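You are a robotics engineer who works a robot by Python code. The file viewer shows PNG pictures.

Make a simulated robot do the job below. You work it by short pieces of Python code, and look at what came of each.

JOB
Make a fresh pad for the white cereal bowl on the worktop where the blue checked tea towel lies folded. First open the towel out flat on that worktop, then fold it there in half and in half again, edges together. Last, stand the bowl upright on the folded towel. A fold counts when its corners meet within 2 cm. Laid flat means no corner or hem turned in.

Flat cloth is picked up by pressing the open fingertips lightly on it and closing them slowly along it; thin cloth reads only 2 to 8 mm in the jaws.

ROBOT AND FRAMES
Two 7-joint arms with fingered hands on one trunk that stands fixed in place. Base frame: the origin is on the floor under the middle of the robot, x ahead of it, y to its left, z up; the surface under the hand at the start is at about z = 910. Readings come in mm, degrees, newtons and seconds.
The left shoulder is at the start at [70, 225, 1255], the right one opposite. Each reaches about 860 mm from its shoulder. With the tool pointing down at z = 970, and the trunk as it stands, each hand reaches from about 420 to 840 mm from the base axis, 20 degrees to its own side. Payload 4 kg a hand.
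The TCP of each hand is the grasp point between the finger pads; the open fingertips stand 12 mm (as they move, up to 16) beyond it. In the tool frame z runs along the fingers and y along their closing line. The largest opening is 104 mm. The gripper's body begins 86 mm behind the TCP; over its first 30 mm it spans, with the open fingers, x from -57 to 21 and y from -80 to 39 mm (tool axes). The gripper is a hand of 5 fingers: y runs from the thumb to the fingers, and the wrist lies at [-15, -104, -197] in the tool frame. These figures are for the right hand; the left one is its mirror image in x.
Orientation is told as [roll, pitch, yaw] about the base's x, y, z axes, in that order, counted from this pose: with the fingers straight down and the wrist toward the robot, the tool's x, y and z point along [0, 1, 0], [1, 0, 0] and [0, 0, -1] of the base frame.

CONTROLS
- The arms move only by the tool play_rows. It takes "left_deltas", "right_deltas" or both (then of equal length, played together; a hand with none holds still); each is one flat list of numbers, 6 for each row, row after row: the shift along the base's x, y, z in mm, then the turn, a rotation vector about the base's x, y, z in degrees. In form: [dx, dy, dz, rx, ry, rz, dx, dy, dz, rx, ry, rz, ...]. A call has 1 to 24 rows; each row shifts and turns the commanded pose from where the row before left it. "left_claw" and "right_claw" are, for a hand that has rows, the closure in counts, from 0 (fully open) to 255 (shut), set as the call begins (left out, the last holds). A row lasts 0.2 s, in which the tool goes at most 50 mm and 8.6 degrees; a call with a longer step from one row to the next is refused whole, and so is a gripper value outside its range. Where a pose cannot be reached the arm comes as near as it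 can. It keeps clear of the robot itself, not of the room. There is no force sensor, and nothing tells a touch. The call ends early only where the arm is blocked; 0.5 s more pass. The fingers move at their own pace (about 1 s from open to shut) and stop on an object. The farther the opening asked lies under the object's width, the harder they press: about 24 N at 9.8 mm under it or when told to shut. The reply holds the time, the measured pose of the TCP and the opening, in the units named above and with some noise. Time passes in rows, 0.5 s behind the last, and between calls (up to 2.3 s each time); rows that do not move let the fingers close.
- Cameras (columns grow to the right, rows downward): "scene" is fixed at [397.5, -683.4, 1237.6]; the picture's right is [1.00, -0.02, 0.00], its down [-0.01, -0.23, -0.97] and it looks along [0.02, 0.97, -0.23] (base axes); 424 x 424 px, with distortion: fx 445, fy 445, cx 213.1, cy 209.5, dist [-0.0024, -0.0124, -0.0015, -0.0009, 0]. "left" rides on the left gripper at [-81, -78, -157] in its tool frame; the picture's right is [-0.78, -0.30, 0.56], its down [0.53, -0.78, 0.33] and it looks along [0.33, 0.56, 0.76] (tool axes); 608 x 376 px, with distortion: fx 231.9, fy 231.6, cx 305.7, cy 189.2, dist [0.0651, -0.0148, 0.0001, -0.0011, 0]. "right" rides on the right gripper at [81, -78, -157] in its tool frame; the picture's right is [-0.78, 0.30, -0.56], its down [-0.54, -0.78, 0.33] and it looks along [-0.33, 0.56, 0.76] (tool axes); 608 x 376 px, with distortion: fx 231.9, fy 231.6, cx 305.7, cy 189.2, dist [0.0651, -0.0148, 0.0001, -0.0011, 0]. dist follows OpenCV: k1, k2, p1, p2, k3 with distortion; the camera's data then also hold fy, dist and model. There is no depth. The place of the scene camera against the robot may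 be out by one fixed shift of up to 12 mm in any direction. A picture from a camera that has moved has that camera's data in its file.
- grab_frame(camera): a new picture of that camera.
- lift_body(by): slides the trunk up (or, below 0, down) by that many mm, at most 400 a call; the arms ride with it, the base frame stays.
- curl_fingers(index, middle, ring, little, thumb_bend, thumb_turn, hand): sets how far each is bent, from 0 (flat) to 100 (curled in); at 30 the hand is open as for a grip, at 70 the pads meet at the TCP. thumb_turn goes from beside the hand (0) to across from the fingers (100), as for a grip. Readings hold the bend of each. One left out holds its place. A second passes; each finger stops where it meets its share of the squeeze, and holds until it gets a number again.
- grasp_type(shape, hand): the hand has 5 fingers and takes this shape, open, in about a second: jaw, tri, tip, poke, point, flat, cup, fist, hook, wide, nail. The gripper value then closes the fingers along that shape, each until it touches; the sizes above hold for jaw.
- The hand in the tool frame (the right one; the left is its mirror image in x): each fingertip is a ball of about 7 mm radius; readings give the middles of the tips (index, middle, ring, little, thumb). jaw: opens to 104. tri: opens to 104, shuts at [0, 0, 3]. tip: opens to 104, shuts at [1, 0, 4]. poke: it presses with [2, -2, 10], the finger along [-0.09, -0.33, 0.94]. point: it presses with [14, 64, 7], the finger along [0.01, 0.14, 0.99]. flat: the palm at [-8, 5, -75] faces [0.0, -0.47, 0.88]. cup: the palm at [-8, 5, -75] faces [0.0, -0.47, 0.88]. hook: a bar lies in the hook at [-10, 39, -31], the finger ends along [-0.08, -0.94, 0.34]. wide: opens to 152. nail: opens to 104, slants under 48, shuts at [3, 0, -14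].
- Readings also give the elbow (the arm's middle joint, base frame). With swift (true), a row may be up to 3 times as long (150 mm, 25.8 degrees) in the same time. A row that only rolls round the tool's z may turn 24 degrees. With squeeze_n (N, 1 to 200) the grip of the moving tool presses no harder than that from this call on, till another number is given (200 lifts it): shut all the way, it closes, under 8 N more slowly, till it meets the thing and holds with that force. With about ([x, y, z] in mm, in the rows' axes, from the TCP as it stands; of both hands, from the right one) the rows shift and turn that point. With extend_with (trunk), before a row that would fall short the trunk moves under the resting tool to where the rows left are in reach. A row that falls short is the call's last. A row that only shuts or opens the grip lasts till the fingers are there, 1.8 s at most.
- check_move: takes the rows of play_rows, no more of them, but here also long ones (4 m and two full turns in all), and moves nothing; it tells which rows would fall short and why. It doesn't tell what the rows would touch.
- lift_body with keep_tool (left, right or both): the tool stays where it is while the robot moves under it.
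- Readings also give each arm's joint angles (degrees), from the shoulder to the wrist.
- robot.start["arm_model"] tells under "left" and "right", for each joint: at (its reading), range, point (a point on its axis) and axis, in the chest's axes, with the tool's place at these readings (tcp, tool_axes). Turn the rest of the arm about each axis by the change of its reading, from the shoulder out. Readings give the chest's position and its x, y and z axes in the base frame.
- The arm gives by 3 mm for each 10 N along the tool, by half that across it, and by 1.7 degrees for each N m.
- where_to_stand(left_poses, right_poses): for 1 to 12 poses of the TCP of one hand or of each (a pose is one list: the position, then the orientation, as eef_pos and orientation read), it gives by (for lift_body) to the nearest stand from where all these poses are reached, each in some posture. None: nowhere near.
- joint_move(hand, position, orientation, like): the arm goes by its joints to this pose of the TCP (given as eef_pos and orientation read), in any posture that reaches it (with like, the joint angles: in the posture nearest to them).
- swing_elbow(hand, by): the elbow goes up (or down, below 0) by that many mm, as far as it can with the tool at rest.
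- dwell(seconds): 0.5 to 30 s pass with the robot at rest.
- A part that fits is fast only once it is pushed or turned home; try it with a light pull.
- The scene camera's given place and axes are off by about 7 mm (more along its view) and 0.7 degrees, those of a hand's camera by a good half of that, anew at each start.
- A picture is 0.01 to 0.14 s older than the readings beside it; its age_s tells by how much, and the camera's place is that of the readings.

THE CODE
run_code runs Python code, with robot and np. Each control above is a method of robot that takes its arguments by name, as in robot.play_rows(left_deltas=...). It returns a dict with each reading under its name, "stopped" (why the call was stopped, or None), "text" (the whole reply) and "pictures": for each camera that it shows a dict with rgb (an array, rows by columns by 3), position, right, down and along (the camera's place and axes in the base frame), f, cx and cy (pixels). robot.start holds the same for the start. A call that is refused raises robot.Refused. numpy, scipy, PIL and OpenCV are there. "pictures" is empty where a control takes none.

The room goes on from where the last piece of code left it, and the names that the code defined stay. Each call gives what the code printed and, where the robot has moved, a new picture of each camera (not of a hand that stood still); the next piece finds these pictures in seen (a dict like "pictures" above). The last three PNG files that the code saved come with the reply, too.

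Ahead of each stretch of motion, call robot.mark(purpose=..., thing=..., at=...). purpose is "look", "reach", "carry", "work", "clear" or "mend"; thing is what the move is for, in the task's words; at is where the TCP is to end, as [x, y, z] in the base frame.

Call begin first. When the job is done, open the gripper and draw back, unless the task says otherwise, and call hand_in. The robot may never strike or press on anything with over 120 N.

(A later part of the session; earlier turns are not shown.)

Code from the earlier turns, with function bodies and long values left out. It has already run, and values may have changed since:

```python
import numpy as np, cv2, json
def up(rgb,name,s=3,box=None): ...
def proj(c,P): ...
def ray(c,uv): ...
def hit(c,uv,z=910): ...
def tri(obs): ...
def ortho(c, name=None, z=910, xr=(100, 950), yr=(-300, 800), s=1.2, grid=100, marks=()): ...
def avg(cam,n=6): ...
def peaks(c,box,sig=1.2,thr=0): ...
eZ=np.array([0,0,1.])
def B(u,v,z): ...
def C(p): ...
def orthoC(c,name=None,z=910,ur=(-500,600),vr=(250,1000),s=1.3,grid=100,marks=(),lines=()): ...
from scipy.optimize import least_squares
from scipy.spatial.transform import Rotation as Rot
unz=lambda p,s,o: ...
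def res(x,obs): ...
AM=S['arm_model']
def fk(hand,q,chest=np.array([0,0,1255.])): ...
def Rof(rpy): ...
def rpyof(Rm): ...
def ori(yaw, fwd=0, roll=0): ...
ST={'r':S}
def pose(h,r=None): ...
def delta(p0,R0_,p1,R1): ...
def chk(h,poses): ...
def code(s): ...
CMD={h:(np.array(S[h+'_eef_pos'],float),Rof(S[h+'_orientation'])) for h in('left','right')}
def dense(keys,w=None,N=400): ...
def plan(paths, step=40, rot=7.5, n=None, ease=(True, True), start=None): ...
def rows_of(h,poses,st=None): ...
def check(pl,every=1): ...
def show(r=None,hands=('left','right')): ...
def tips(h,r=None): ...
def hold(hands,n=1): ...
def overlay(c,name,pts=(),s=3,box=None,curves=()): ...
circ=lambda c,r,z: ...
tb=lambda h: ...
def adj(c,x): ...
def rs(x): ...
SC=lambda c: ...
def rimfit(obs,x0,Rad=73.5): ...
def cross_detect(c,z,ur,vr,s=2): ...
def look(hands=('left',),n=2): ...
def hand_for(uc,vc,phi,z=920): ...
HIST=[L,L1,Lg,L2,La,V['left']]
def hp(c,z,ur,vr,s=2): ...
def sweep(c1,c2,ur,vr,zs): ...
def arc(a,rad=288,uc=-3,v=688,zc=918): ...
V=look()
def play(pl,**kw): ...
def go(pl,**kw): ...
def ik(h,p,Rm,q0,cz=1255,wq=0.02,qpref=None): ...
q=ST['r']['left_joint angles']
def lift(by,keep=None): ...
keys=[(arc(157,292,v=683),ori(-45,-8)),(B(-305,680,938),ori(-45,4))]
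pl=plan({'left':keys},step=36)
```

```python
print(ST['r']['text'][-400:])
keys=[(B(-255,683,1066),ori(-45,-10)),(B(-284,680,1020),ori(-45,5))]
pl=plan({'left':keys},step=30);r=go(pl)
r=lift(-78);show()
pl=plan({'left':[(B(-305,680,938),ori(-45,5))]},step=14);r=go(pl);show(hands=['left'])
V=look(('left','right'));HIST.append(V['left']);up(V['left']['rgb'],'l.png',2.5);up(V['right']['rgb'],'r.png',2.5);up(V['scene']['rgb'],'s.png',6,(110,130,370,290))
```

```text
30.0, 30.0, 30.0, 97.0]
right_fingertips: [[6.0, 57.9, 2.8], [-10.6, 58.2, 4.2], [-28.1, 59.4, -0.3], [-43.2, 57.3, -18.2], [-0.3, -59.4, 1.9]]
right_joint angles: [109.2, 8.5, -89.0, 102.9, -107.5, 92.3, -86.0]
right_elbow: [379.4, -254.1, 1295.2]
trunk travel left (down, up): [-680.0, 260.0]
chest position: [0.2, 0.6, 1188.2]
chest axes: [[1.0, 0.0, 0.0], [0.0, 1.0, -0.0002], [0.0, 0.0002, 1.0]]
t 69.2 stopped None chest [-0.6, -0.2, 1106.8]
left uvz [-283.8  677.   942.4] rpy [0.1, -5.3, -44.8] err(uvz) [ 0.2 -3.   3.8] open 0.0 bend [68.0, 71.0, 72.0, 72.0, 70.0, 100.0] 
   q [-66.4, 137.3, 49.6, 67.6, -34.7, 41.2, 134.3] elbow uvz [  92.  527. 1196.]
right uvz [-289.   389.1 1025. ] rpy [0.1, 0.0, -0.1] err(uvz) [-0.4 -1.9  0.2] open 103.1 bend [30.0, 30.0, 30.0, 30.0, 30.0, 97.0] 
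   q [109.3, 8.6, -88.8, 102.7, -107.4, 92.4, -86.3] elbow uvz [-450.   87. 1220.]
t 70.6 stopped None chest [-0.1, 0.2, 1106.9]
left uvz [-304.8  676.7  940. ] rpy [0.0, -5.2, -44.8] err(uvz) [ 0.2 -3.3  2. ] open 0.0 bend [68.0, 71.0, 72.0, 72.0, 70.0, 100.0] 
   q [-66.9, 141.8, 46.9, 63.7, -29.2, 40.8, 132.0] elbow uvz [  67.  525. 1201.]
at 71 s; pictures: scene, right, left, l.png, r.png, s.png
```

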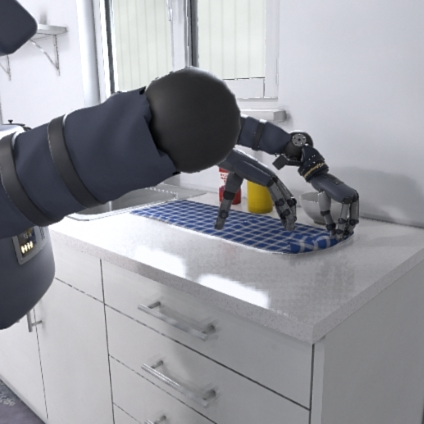

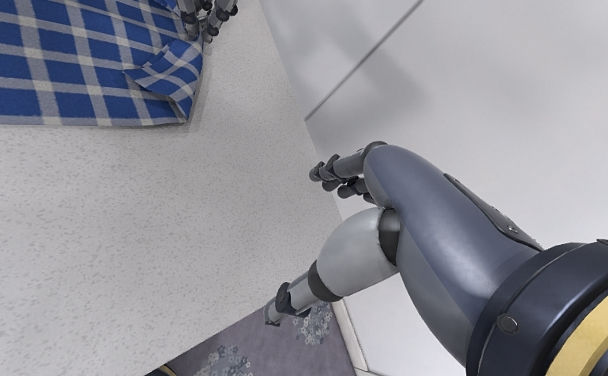

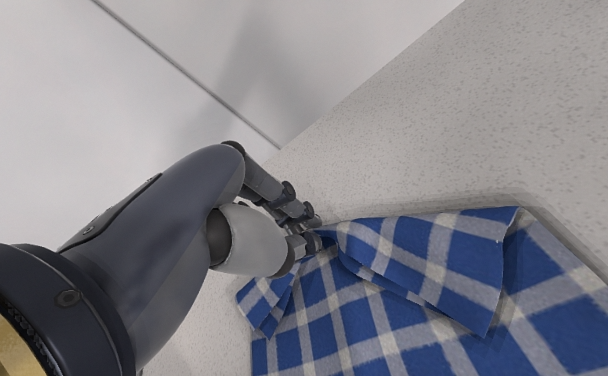

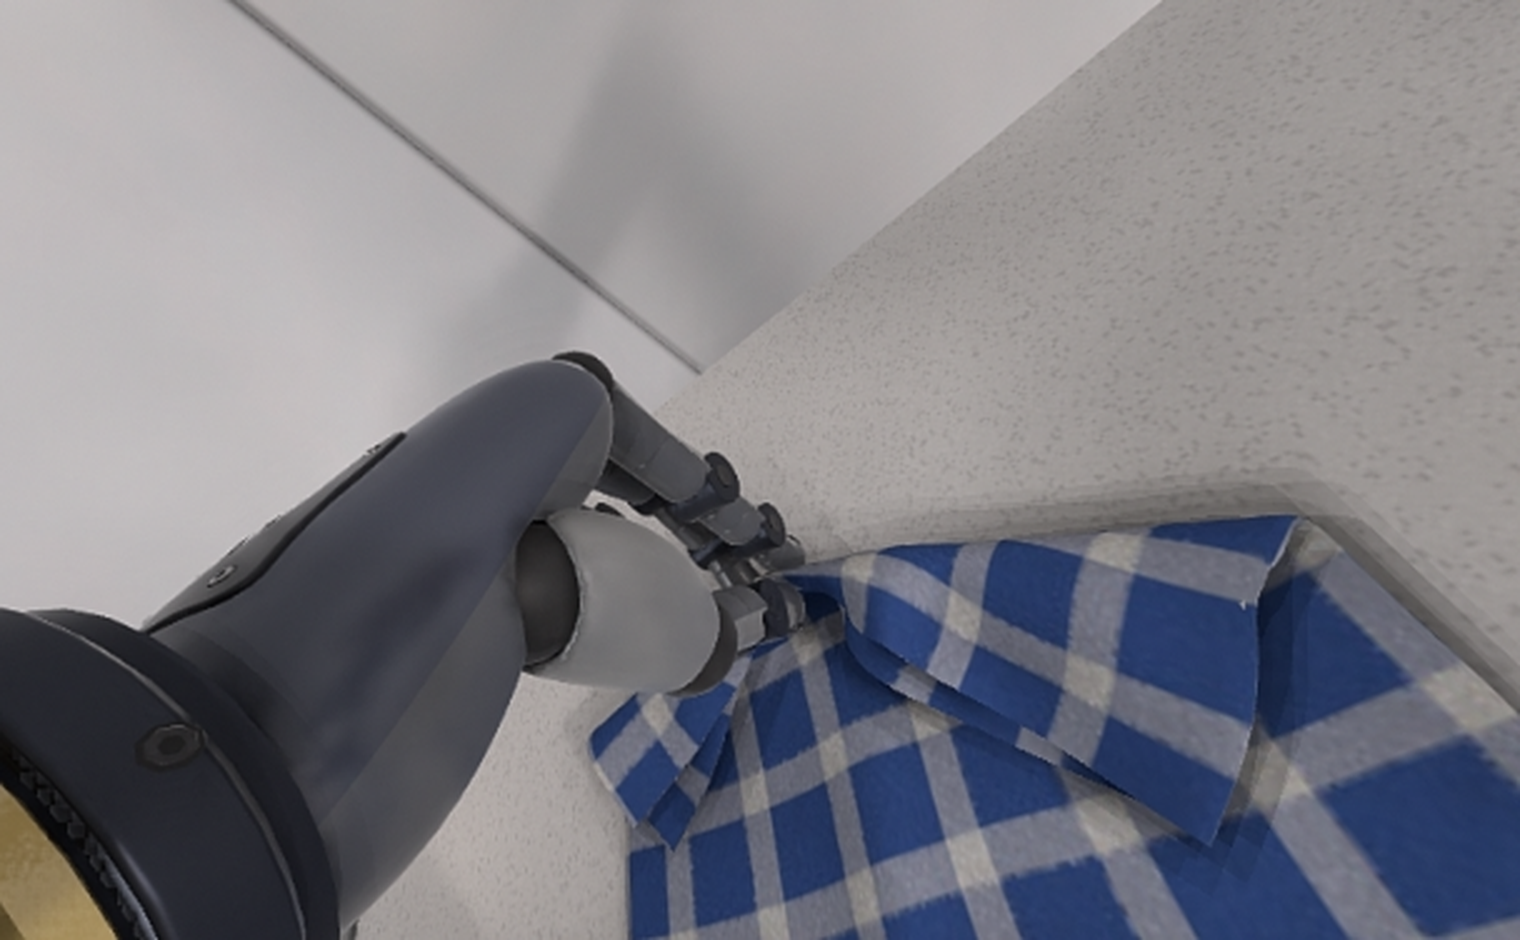

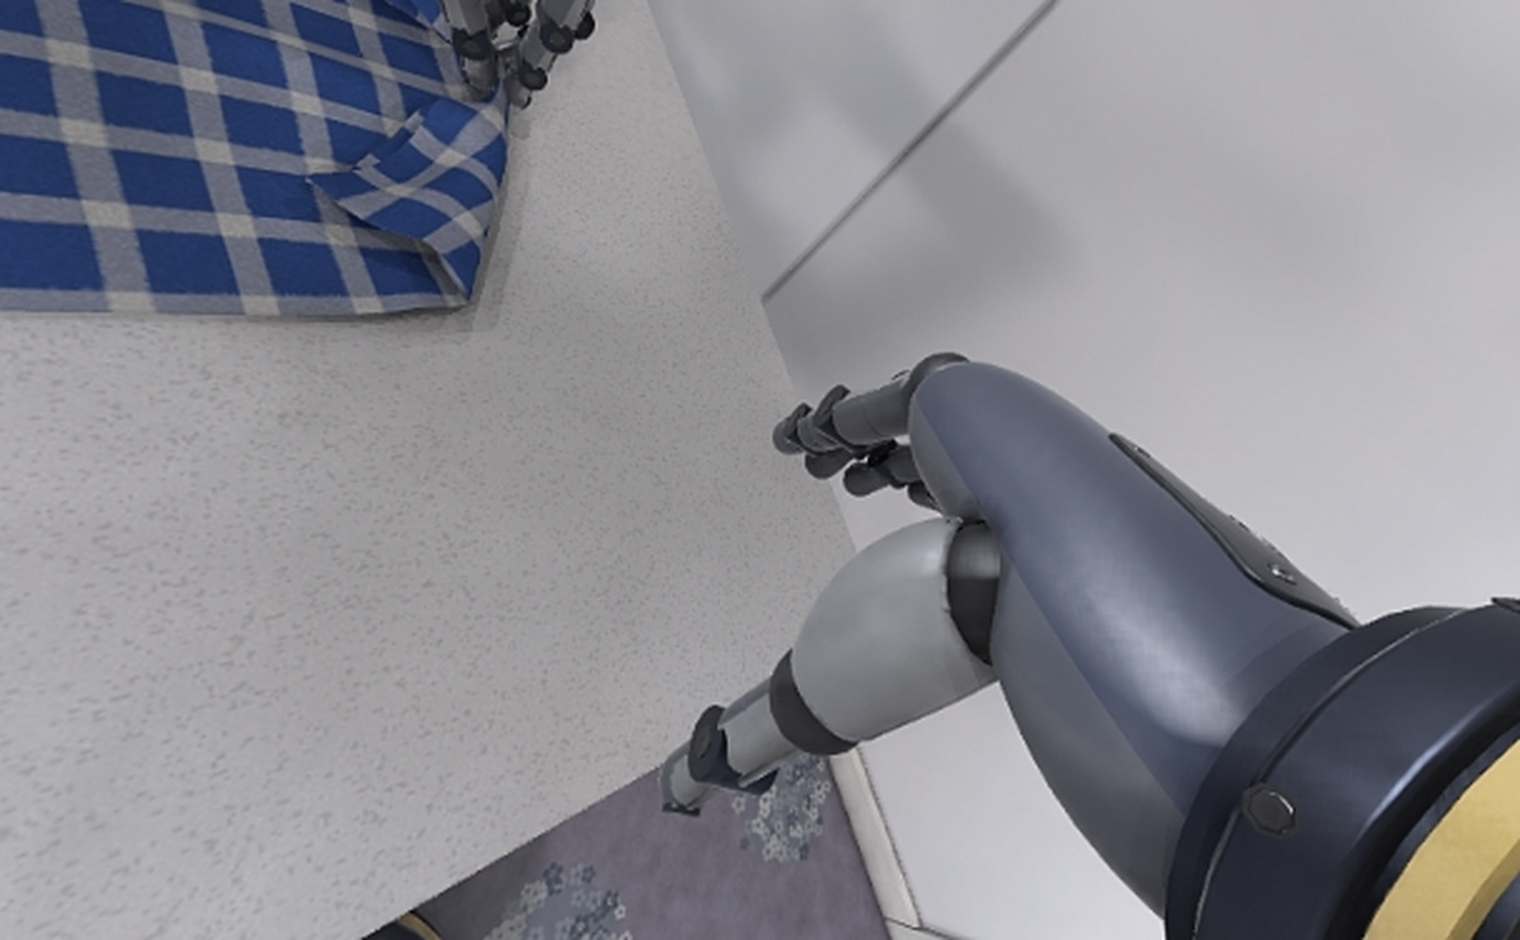

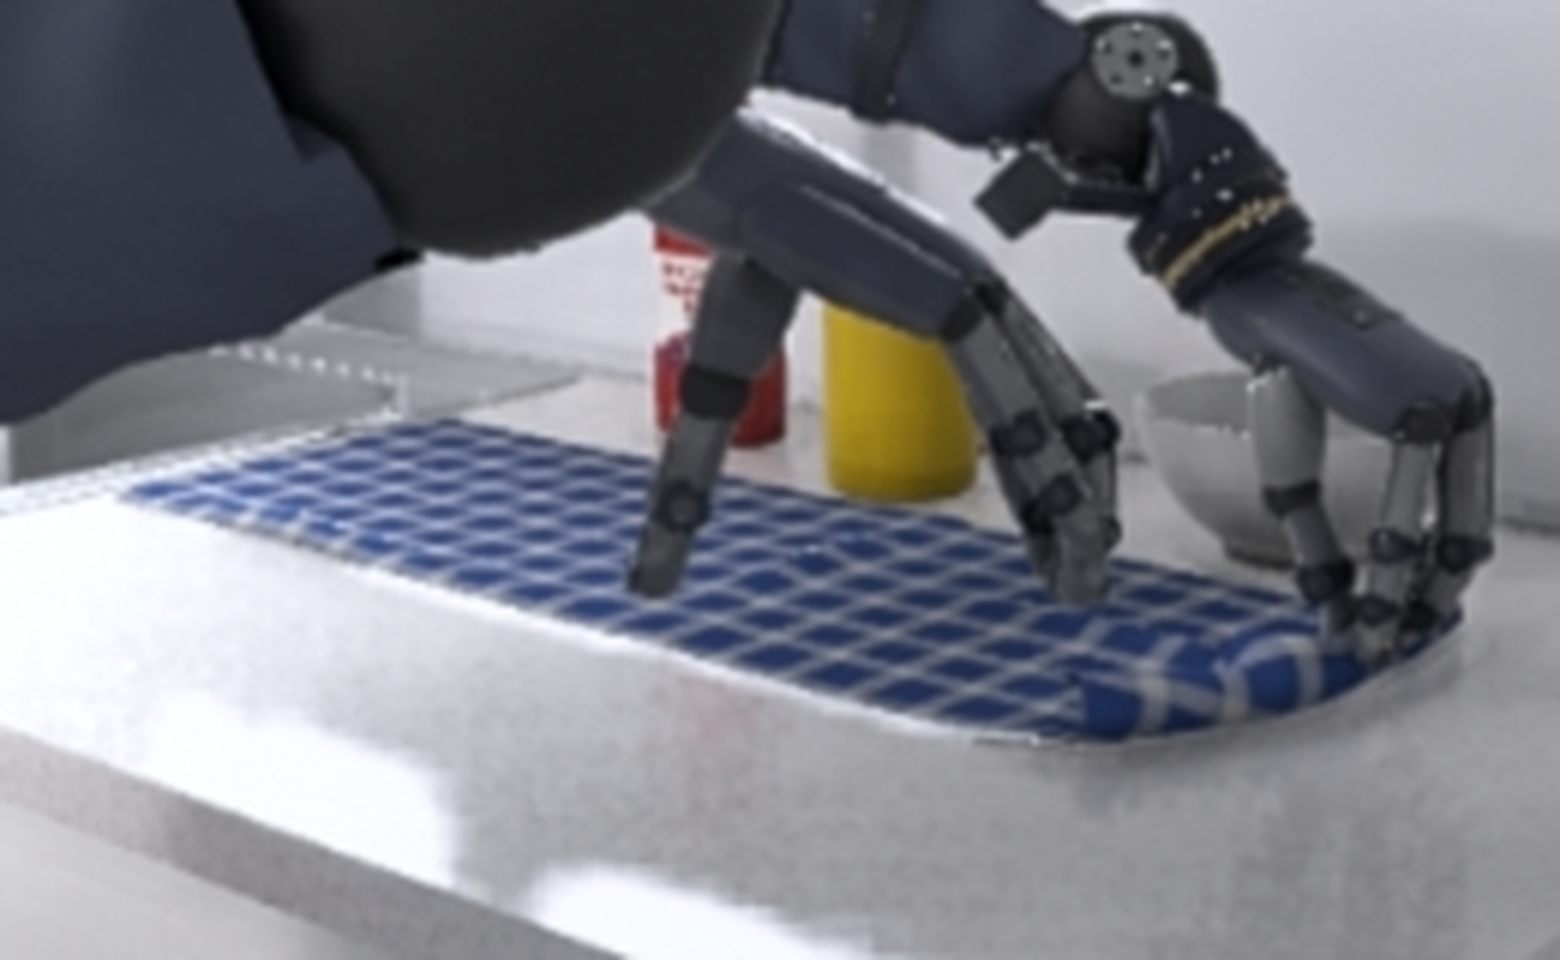

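```python
robot.mark(purpose='clear',thing='tea towel',at=[float(x) for x in B(-320,680,990)])
r=robot.curl_fingers(index=40,middle=40,ring=40,little=40,hand='left');ST['r']=r
show(hands=['left'])
V=look(('left','right'));HIST.append(V['left']);up(V['left']['rgb'],'l.png',2.5);up(V['right']['rgb'],'r.png',4,(0,0,330,190))
```

```text
t 71.9 stopped None chest [-0.1, 0.0, 1106.9]
left uvz [-305.5  677.5  940.9] rpy [0.1, -5.2, -44.8] err(uvz) [-0.5 -2.5  2.9] open 8.3 bend [45.0, 48.0, 54.0, 44.0, 82.0, 100.0] 
   q [-66.9, 141.8, 47.0, 63.7, -29.2, 40.8, 132.0] elbow uvz [  67.  525. 1201.]
at 72 s; pictures: scene, left, l.png, r.png
```

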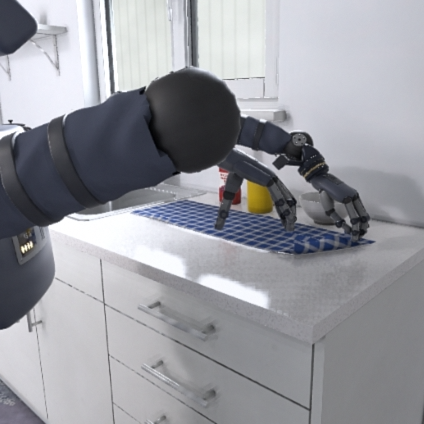

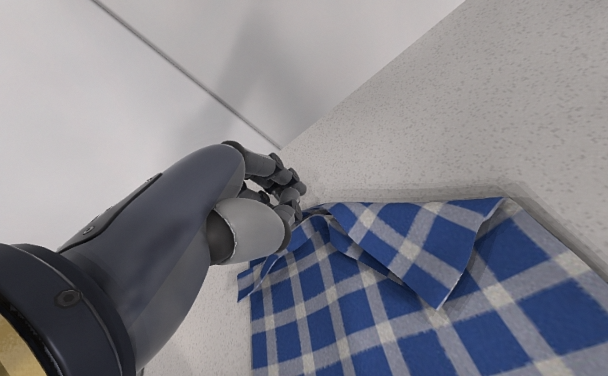

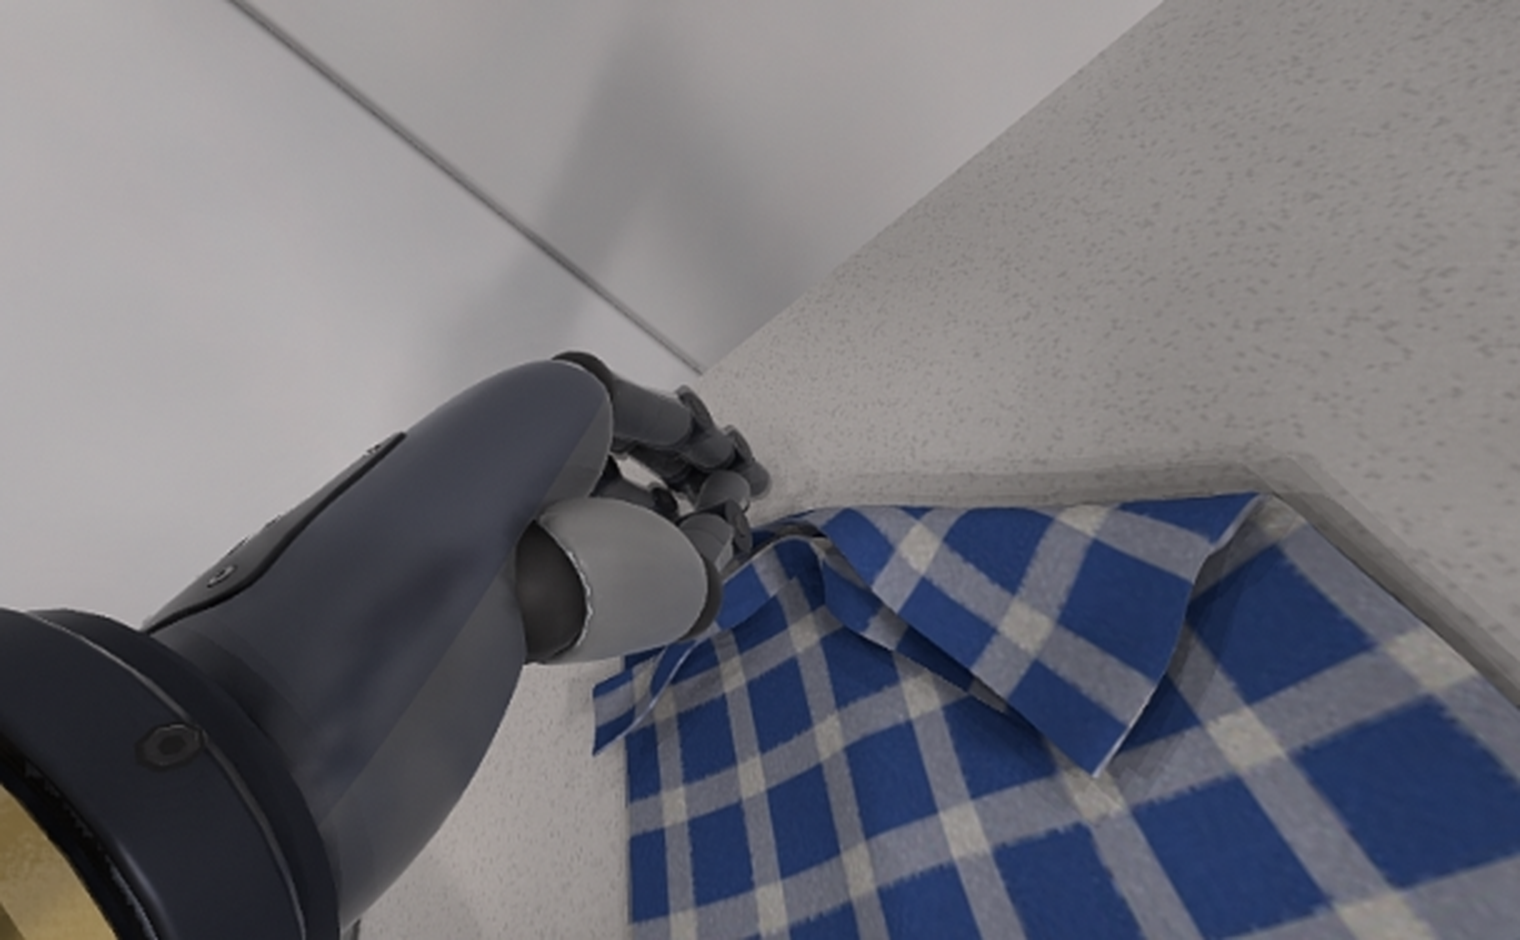

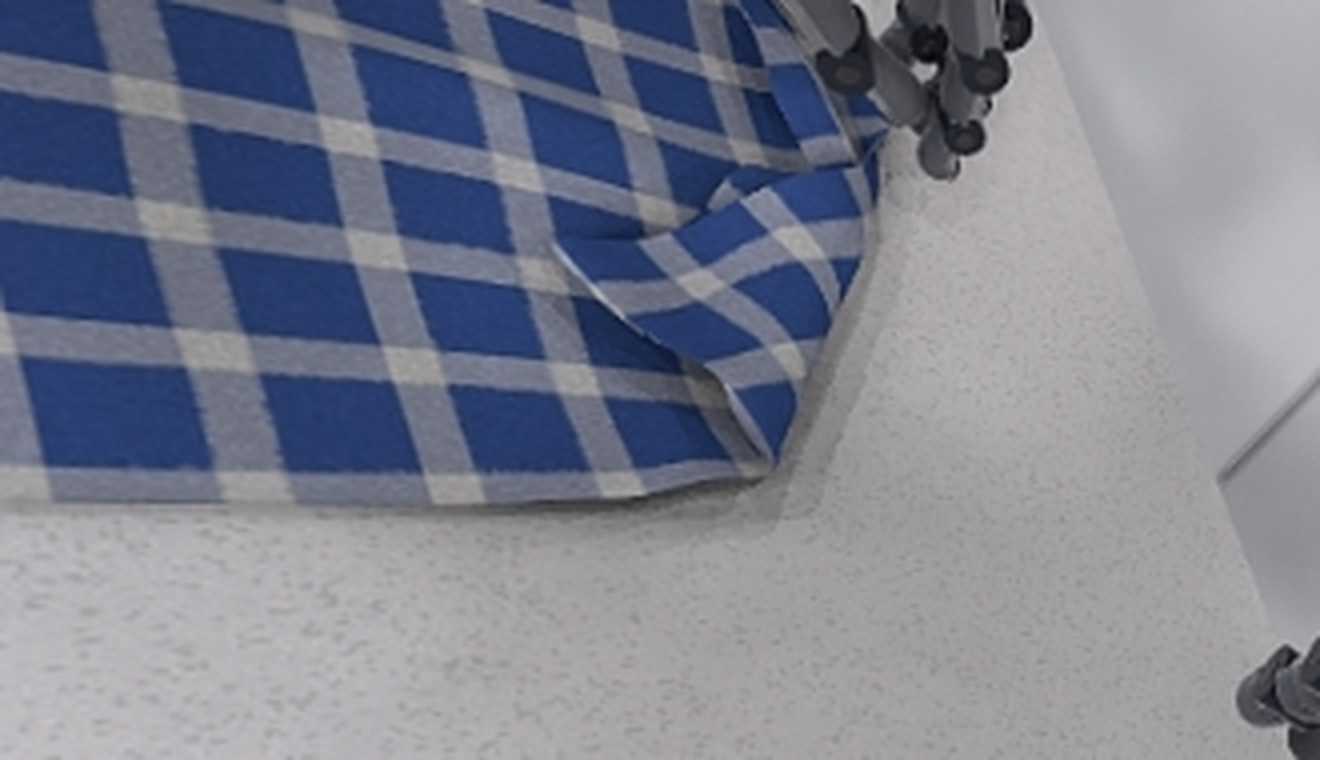

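```python
V=look(('left','right'),3)
print(ST['r']['left_fingertips'])
up(V['scene']['rgb'],'s.png',12,(270,195,395,270));up(V['left']['rgb'],'l.png',7,(215,170,435,340))
orthoC(V['left'],'lo.png',z=914,ur=(-420,-100),vr=(520,850),s=3.2,grid=50)
```

```text
[[-6.5, 37.2, 5.8], [10.8, 34.5, 4.5], [25.9, 27.6, 2.7], [46.7, 42.4, -13.2], [-4.2, 26.7, -14.1]]
at 72 s; pictures: s.png, l.png, lo.png
```

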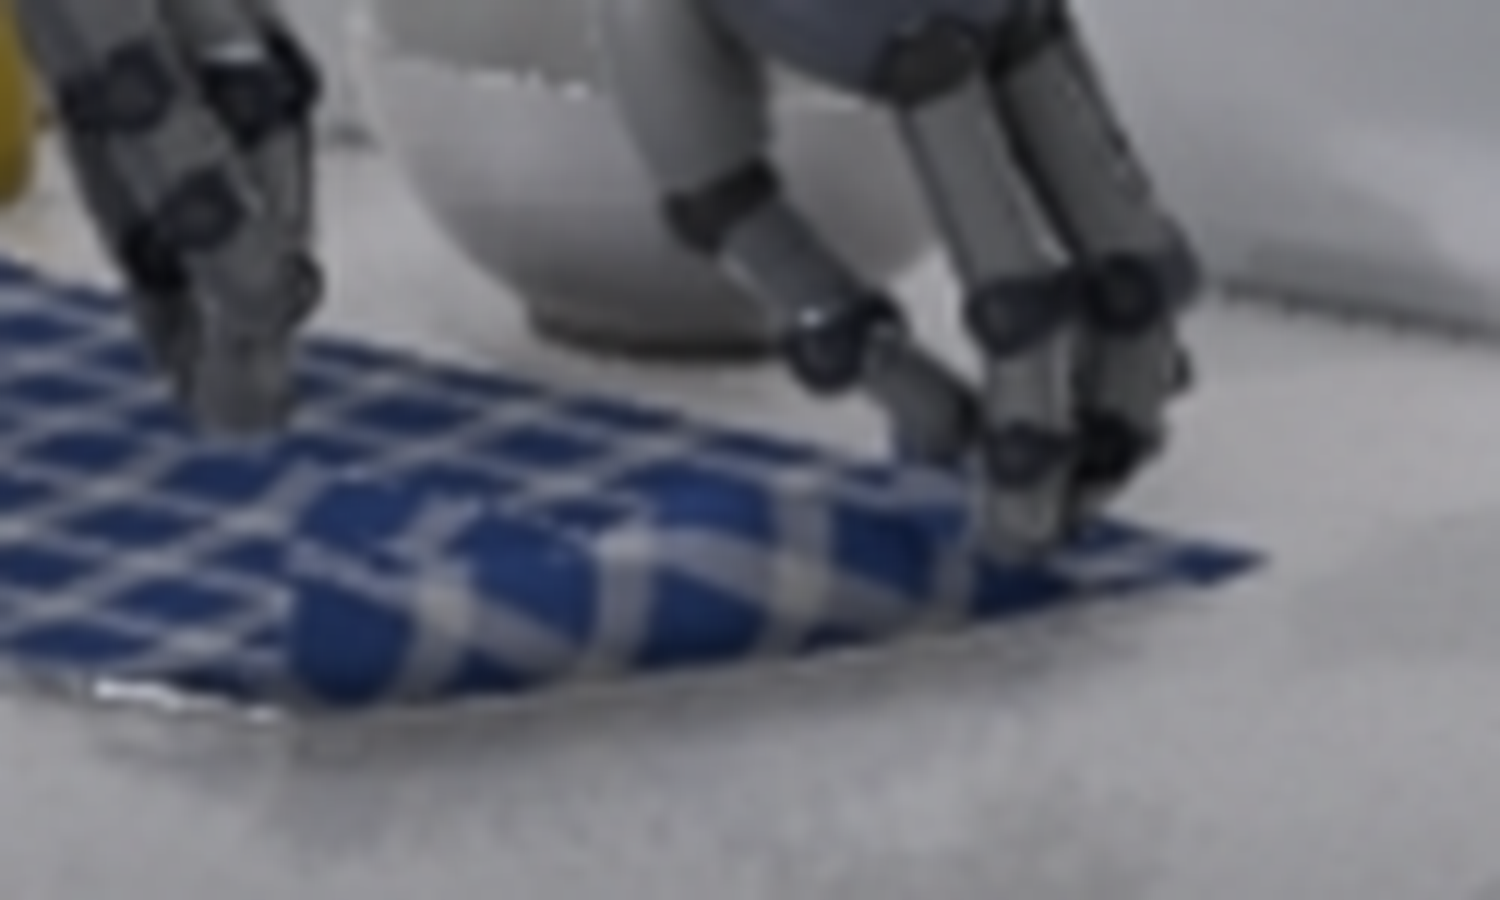

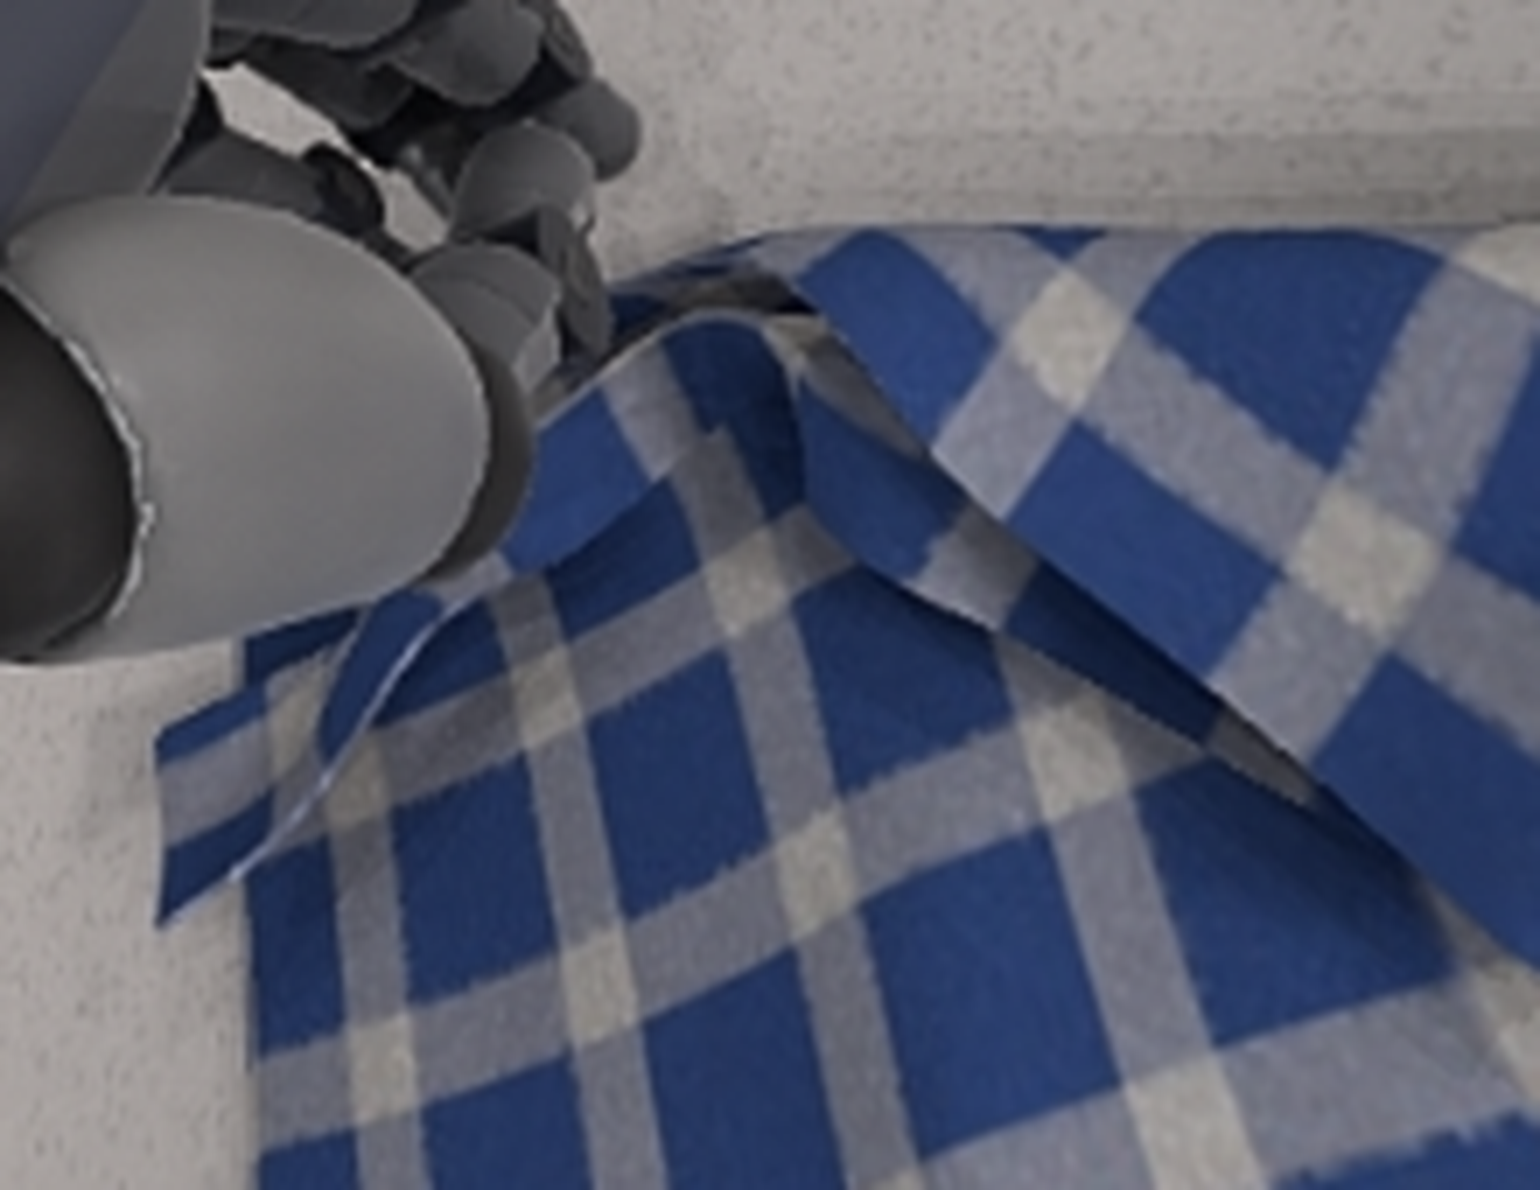

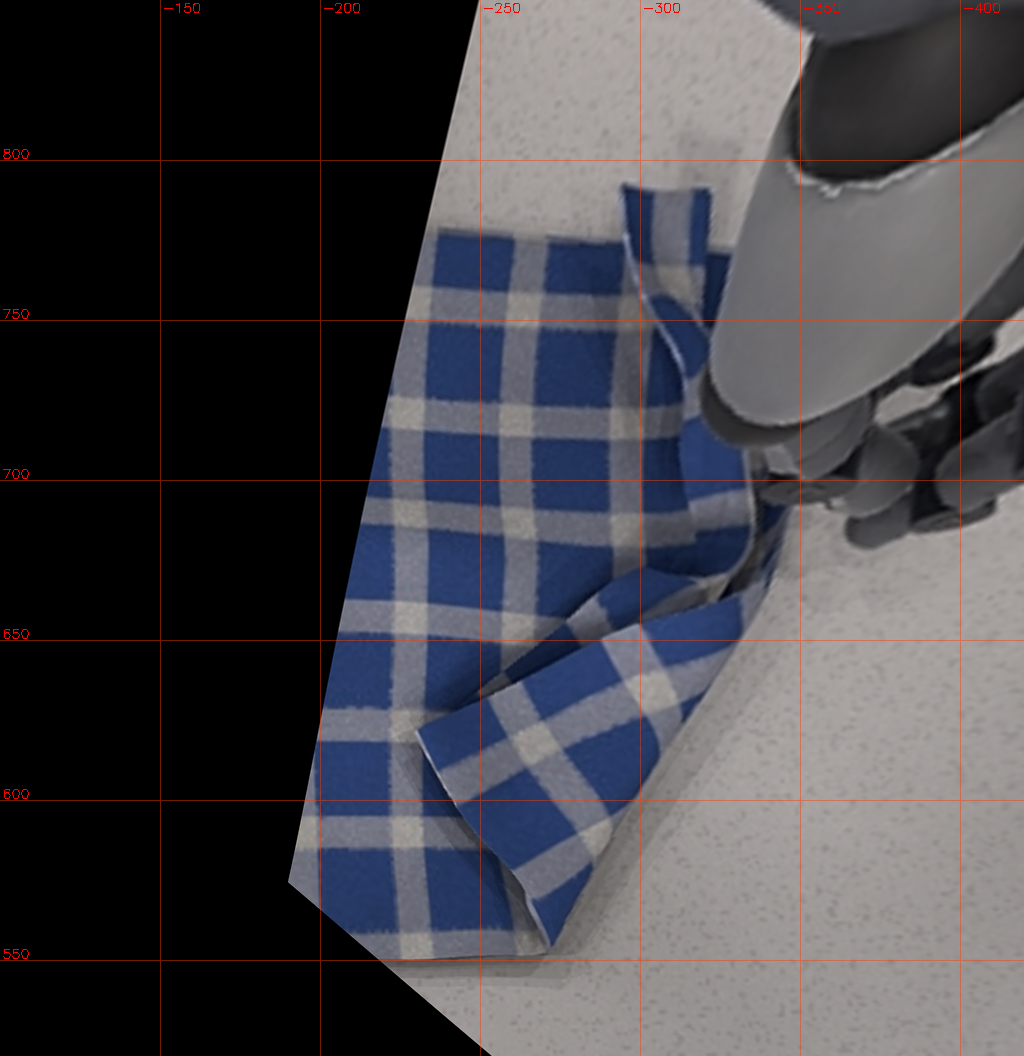

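```python
q=ST['r']['left_joint angles']
for tgt in [(-296,745,930),(-325,560,1060),(-325,450,980),(-325,350,940)]:
  for cz in (1107,):
    for pf in (0,15,30):
        s=''
        for yw in (-90,-70,-45,-20,0):
            qq,e,m=ik('left',B(*tgt),ori(yw,pf),q,cz);s+=' %d:%.0f'%(yw,e)
        print(tgt,cz,pf,s)
# triangulate the curled corner
p,e=tri([(V['left'],unz((160,925),7,(215,170))),(V['scene'],unz((770,470),12,(270,195)))]);print(C(p),e)
for z in (925,930,935,940,945): print(z,C(hit(V['left'],unz((160,925),7,(215,170)),z)),C(hit(V['left'],unz((158,735),7,(215,170)),z)),C(hit(V['left'],unz((720,320),7,(215,170)),z)))
print(C(V['left']['position']))
up(V['right']['rgb'],'r.png',10,(150,0,260,70))
```

```text
(-296, 745, 930) 1107 0  -90:83 -70:58 -45:28 -20:7 0:42
(-296, 745, 930) 1107 15  -90:92 -70:56 -45:13 -20:0 0:0
(-296, 745, 930) 1107 30  -90:106 -70:64 -45:12 -20:0 0:0
(-325, 560, 1060) 1107 0  -90:14 -70:0 -45:0 -20:50 0:104
(-325, 560, 1060) 1107 15  -90:2 -70:0 -45:0 -20:38 0:0
(-325, 560, 1060) 1107 30  -90:0 -70:0 -45:0 -20:0 0:0
(-325, 450, 980) 1107 0  -90:0 -70:0 -45:23 -20:84 0:0
(-325, 450, 980) 1107 15  -90:0 -70:0 -45:9 -20:0 0:0
(-325, 450, 980) 1107 30  -90:0 -70:0 -45:0 -20:0 0:0
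(-325, 350, 940) 1107 0  -90:7 -70:7 -45:66 -20:19 0:42
(-325, 350, 940) 1107 15  -90:0 -70:0 -45:0 -20:12 0:47
(-325, 350, 940) 1107 30  -90:0 -70:0 -45:0 -20:18 0:60
[-270.05  743.48  936.4 ] [17.5140591837396, 17.514059183739437]
925 [-289.35  779.25  925.  ] [-315.    777.93  925.  ] [-324.27  671.02  925.  ]
930 [-287.05  773.67  930.  ] [-311.92  772.39  930.  ] [-320.91  668.72  930.  ]
935 [-284.75  768.08  935.  ] [-308.85  766.84  935.  ] [-317.55  666.43  935.  ]
940 [-282.45  762.5   940.  ] [-305.77  761.3   940.  ] [-314.19  664.14  940.  ]
945 [-280.15  756.91  945.  ] [-302.69  755.75  945.  ] [-310.83  661.84  945.  ]
[-213.76  595.6  1089.4 ]
at 72 s; pictures: r.png
```

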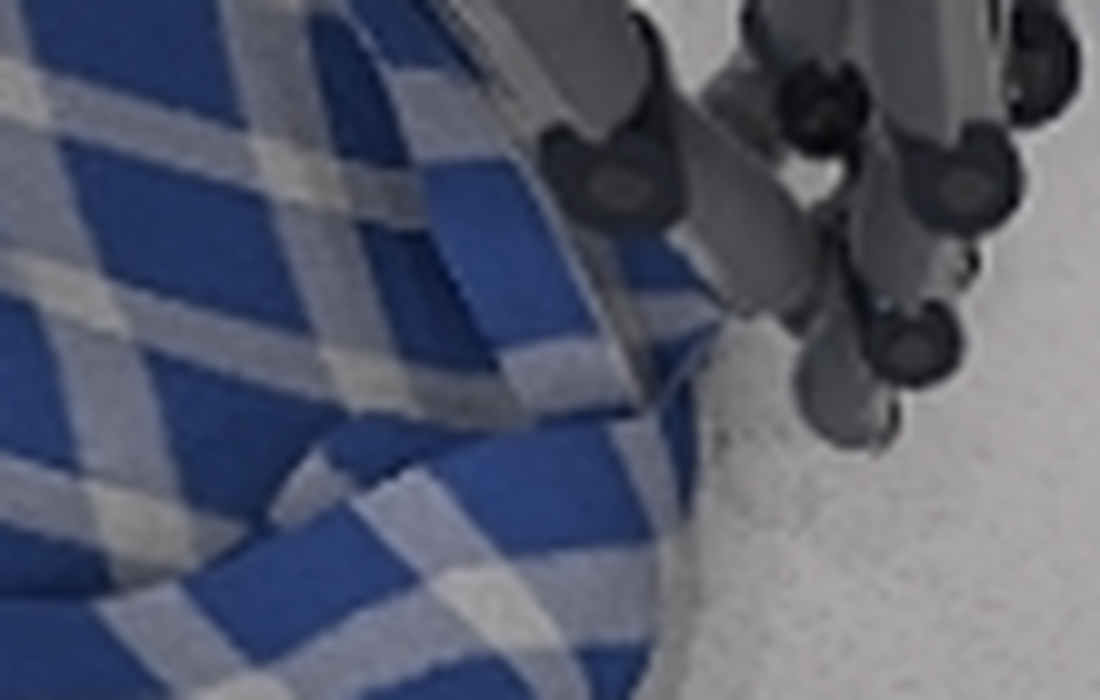

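```python
for tgt in [(-308,748,929),(-308,735,929)]:
    for pf in (0,5,10,15,20):
        s=''
        for yw in (-40,-35,-30,-25,-20,-15,-10):
            qq,e,m=ik('left',B(*tgt),ori(yw,pf),q,1107);s+=' %d:%.0f(%d)'%(yw,e,qq[1])
        print(tgt,pf,s)
for yw,pf in [(-25,10),(-20,10),(-25,15)]:
    print(yw,pf,chk('left',[(B(-305,690,965),ori(-42,8)),(B(-295,735,965),ori(yw,pf)),(B(-308,748,929),ori(yw,pf))])[:200])
```

```text
(-308, 748, 929) 0  -40:31(146) -35:27(146) -30:23(146) -25:19(146) -20:16(146) -15:14(146) -10:20(146)
(-308, 748, 929) 5  -40:24(146) -35:19(146) -30:14(146) -25:9(146) -20:6(146) -15:3(146) -10:13(146)
(-308, 748, 929) 10  -40:18(146) -35:11(146) -30:6(146) -25:1(146) -20:0(146) -15:0(146) -10:10(146)
(-308, 748, 929) 15  -40:13(146) -35:6(146) -30:0(146) -25:0(143) -20:0(142) -15:0(146) -10:7(146)
(-308, 748, 929) 20  -40:10(146) -35:2(146) -30:0(143) -25:0(141) -20:0(139) -15:0(143) -10:1(146)
(-308, 735, 929) 0  -40:25(146) -35:20(146) -30:16(146) -25:13(146) -20:10(146) -15:9(146) -10:21(146)
(-308, 735, 929) 5  -40:17(146) -35:12(146) -30:7(146) -25:3(146) -20:0(146) -15:2(146) -10:17(146)
(-308, 735, 929) 10  -40:11(146) -35:4(146) -30:0(146) -25:0(144) -20:0(146) -15:0(146) -10:13(146)
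(-308, 735, 929) 15  -40:6(146) -35:0(146) -30:0(143) -25:0(141) -20:0(143) -15:0(146) -10:10(146)
(-308, 735, 929) 20  -40:3(146) -35:0(143) -30:0(140) -25:0(138) -20:0(139) -15:0(144) -10:0(146)
-25 10 every row is in reach
left fingertips at the last pose, as now bent (base frame): [[784.0, 287.0, 932.0], [791.0, 303.0, 932.0], [791.0, 320.0, 932.0], [803.0, 332.0, 950.0], [765.0, 297.0, 946.0]]
-20 10 every row is in reach
left fingertips at the last pose, as now bent (base frame): [[786.0, 291.0, 932.0], [791.0, 307.0, 932.0], [790.0, 324.0, 932.0], [801.0, 337.0, 950.0], [766.0, 299.0, 946.0]]
-25 15 every row is in reach
left fingertips at the last pose, as now bent (base frame): [[783.0, 288.0, 935.0], [790.0, 303.0, 935.0], [790.0, 321.0, 936.0], [801.0, 333.0, 953.0], [764.0, 298.0, 948.0]]
at 72 s; pictures: scene
```

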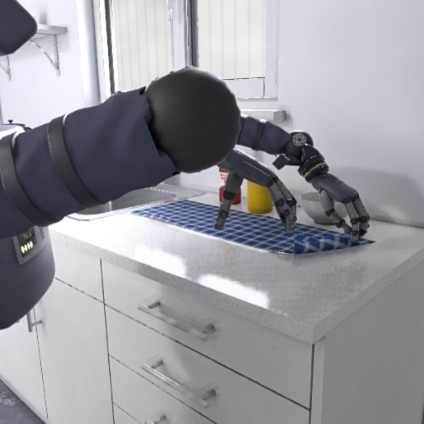

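```python
robot.mark(purpose='reach',thing='tea towel, upper layer at its far right corner',at=[float(x) for x in B(-307,748,931)])
CMD['left']=(pose('left')[0]+B(0.5,1.5,-1),CMD['left'][1])
Ra=ori(-25,12)
pl=plan({'left':[(B(-305,683,962),ori(-43,7)),(B(-304,720,968),ori(-32,11)),(B(-306,748,958),Ra)]},step=22)
s=check(pl);print(s[:150]);assert s.startswith('every')
play({'left':pl['left'][:2]});r=play({'left':pl['left'][2:]},left_claw=110)
show(hands=['left']);print(tips('left').round(1))
Vp=V;V=look(('left',),3);HIST.append(V['left'])
up(V['scene']['rgb'],'s.png',12,(270,195,395,270));overlay(V['left'],'l.png',tb('left'),6,(230,150,480,340))
orthoC(V['left'],'lo.png',z=914,ur=(-420,-100),vr=(520,850),s=3.2,grid=50)
```

```text
every row is in reach
left fingertips at the last pose, as now bent (base frame): [[781.0, 288.0, 963.0], [788.0, 303.0, 963.0], [789.0, 321.0, 964.0]
t 74.5 stopped None chest [-0.1, -0.1, 1106.9]
left uvz [-305.4  744.7  958.9] rpy [0.2, -12.3, -24.5] err(uvz) [ 0.6 -3.3  0.9] open 60.0 bend [47.0, 47.0, 47.0, 47.0, 47.0, 100.0] 
   q [-64.2, 142.8, 39.1, 61.4, -27.9, 26.5, 146.0] elbow uvz [  66.  517. 1209.]
[[-341.9  752.1  962.3]
 [-335.8  767.6  962.7]
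 [-330.   782.8  965.6]
 [-324.3  795.8  979.6]
 [-271.6  732.1  948.6]]
at 75 s; pictures: scene, left, s.png, l.png, lo.png
```

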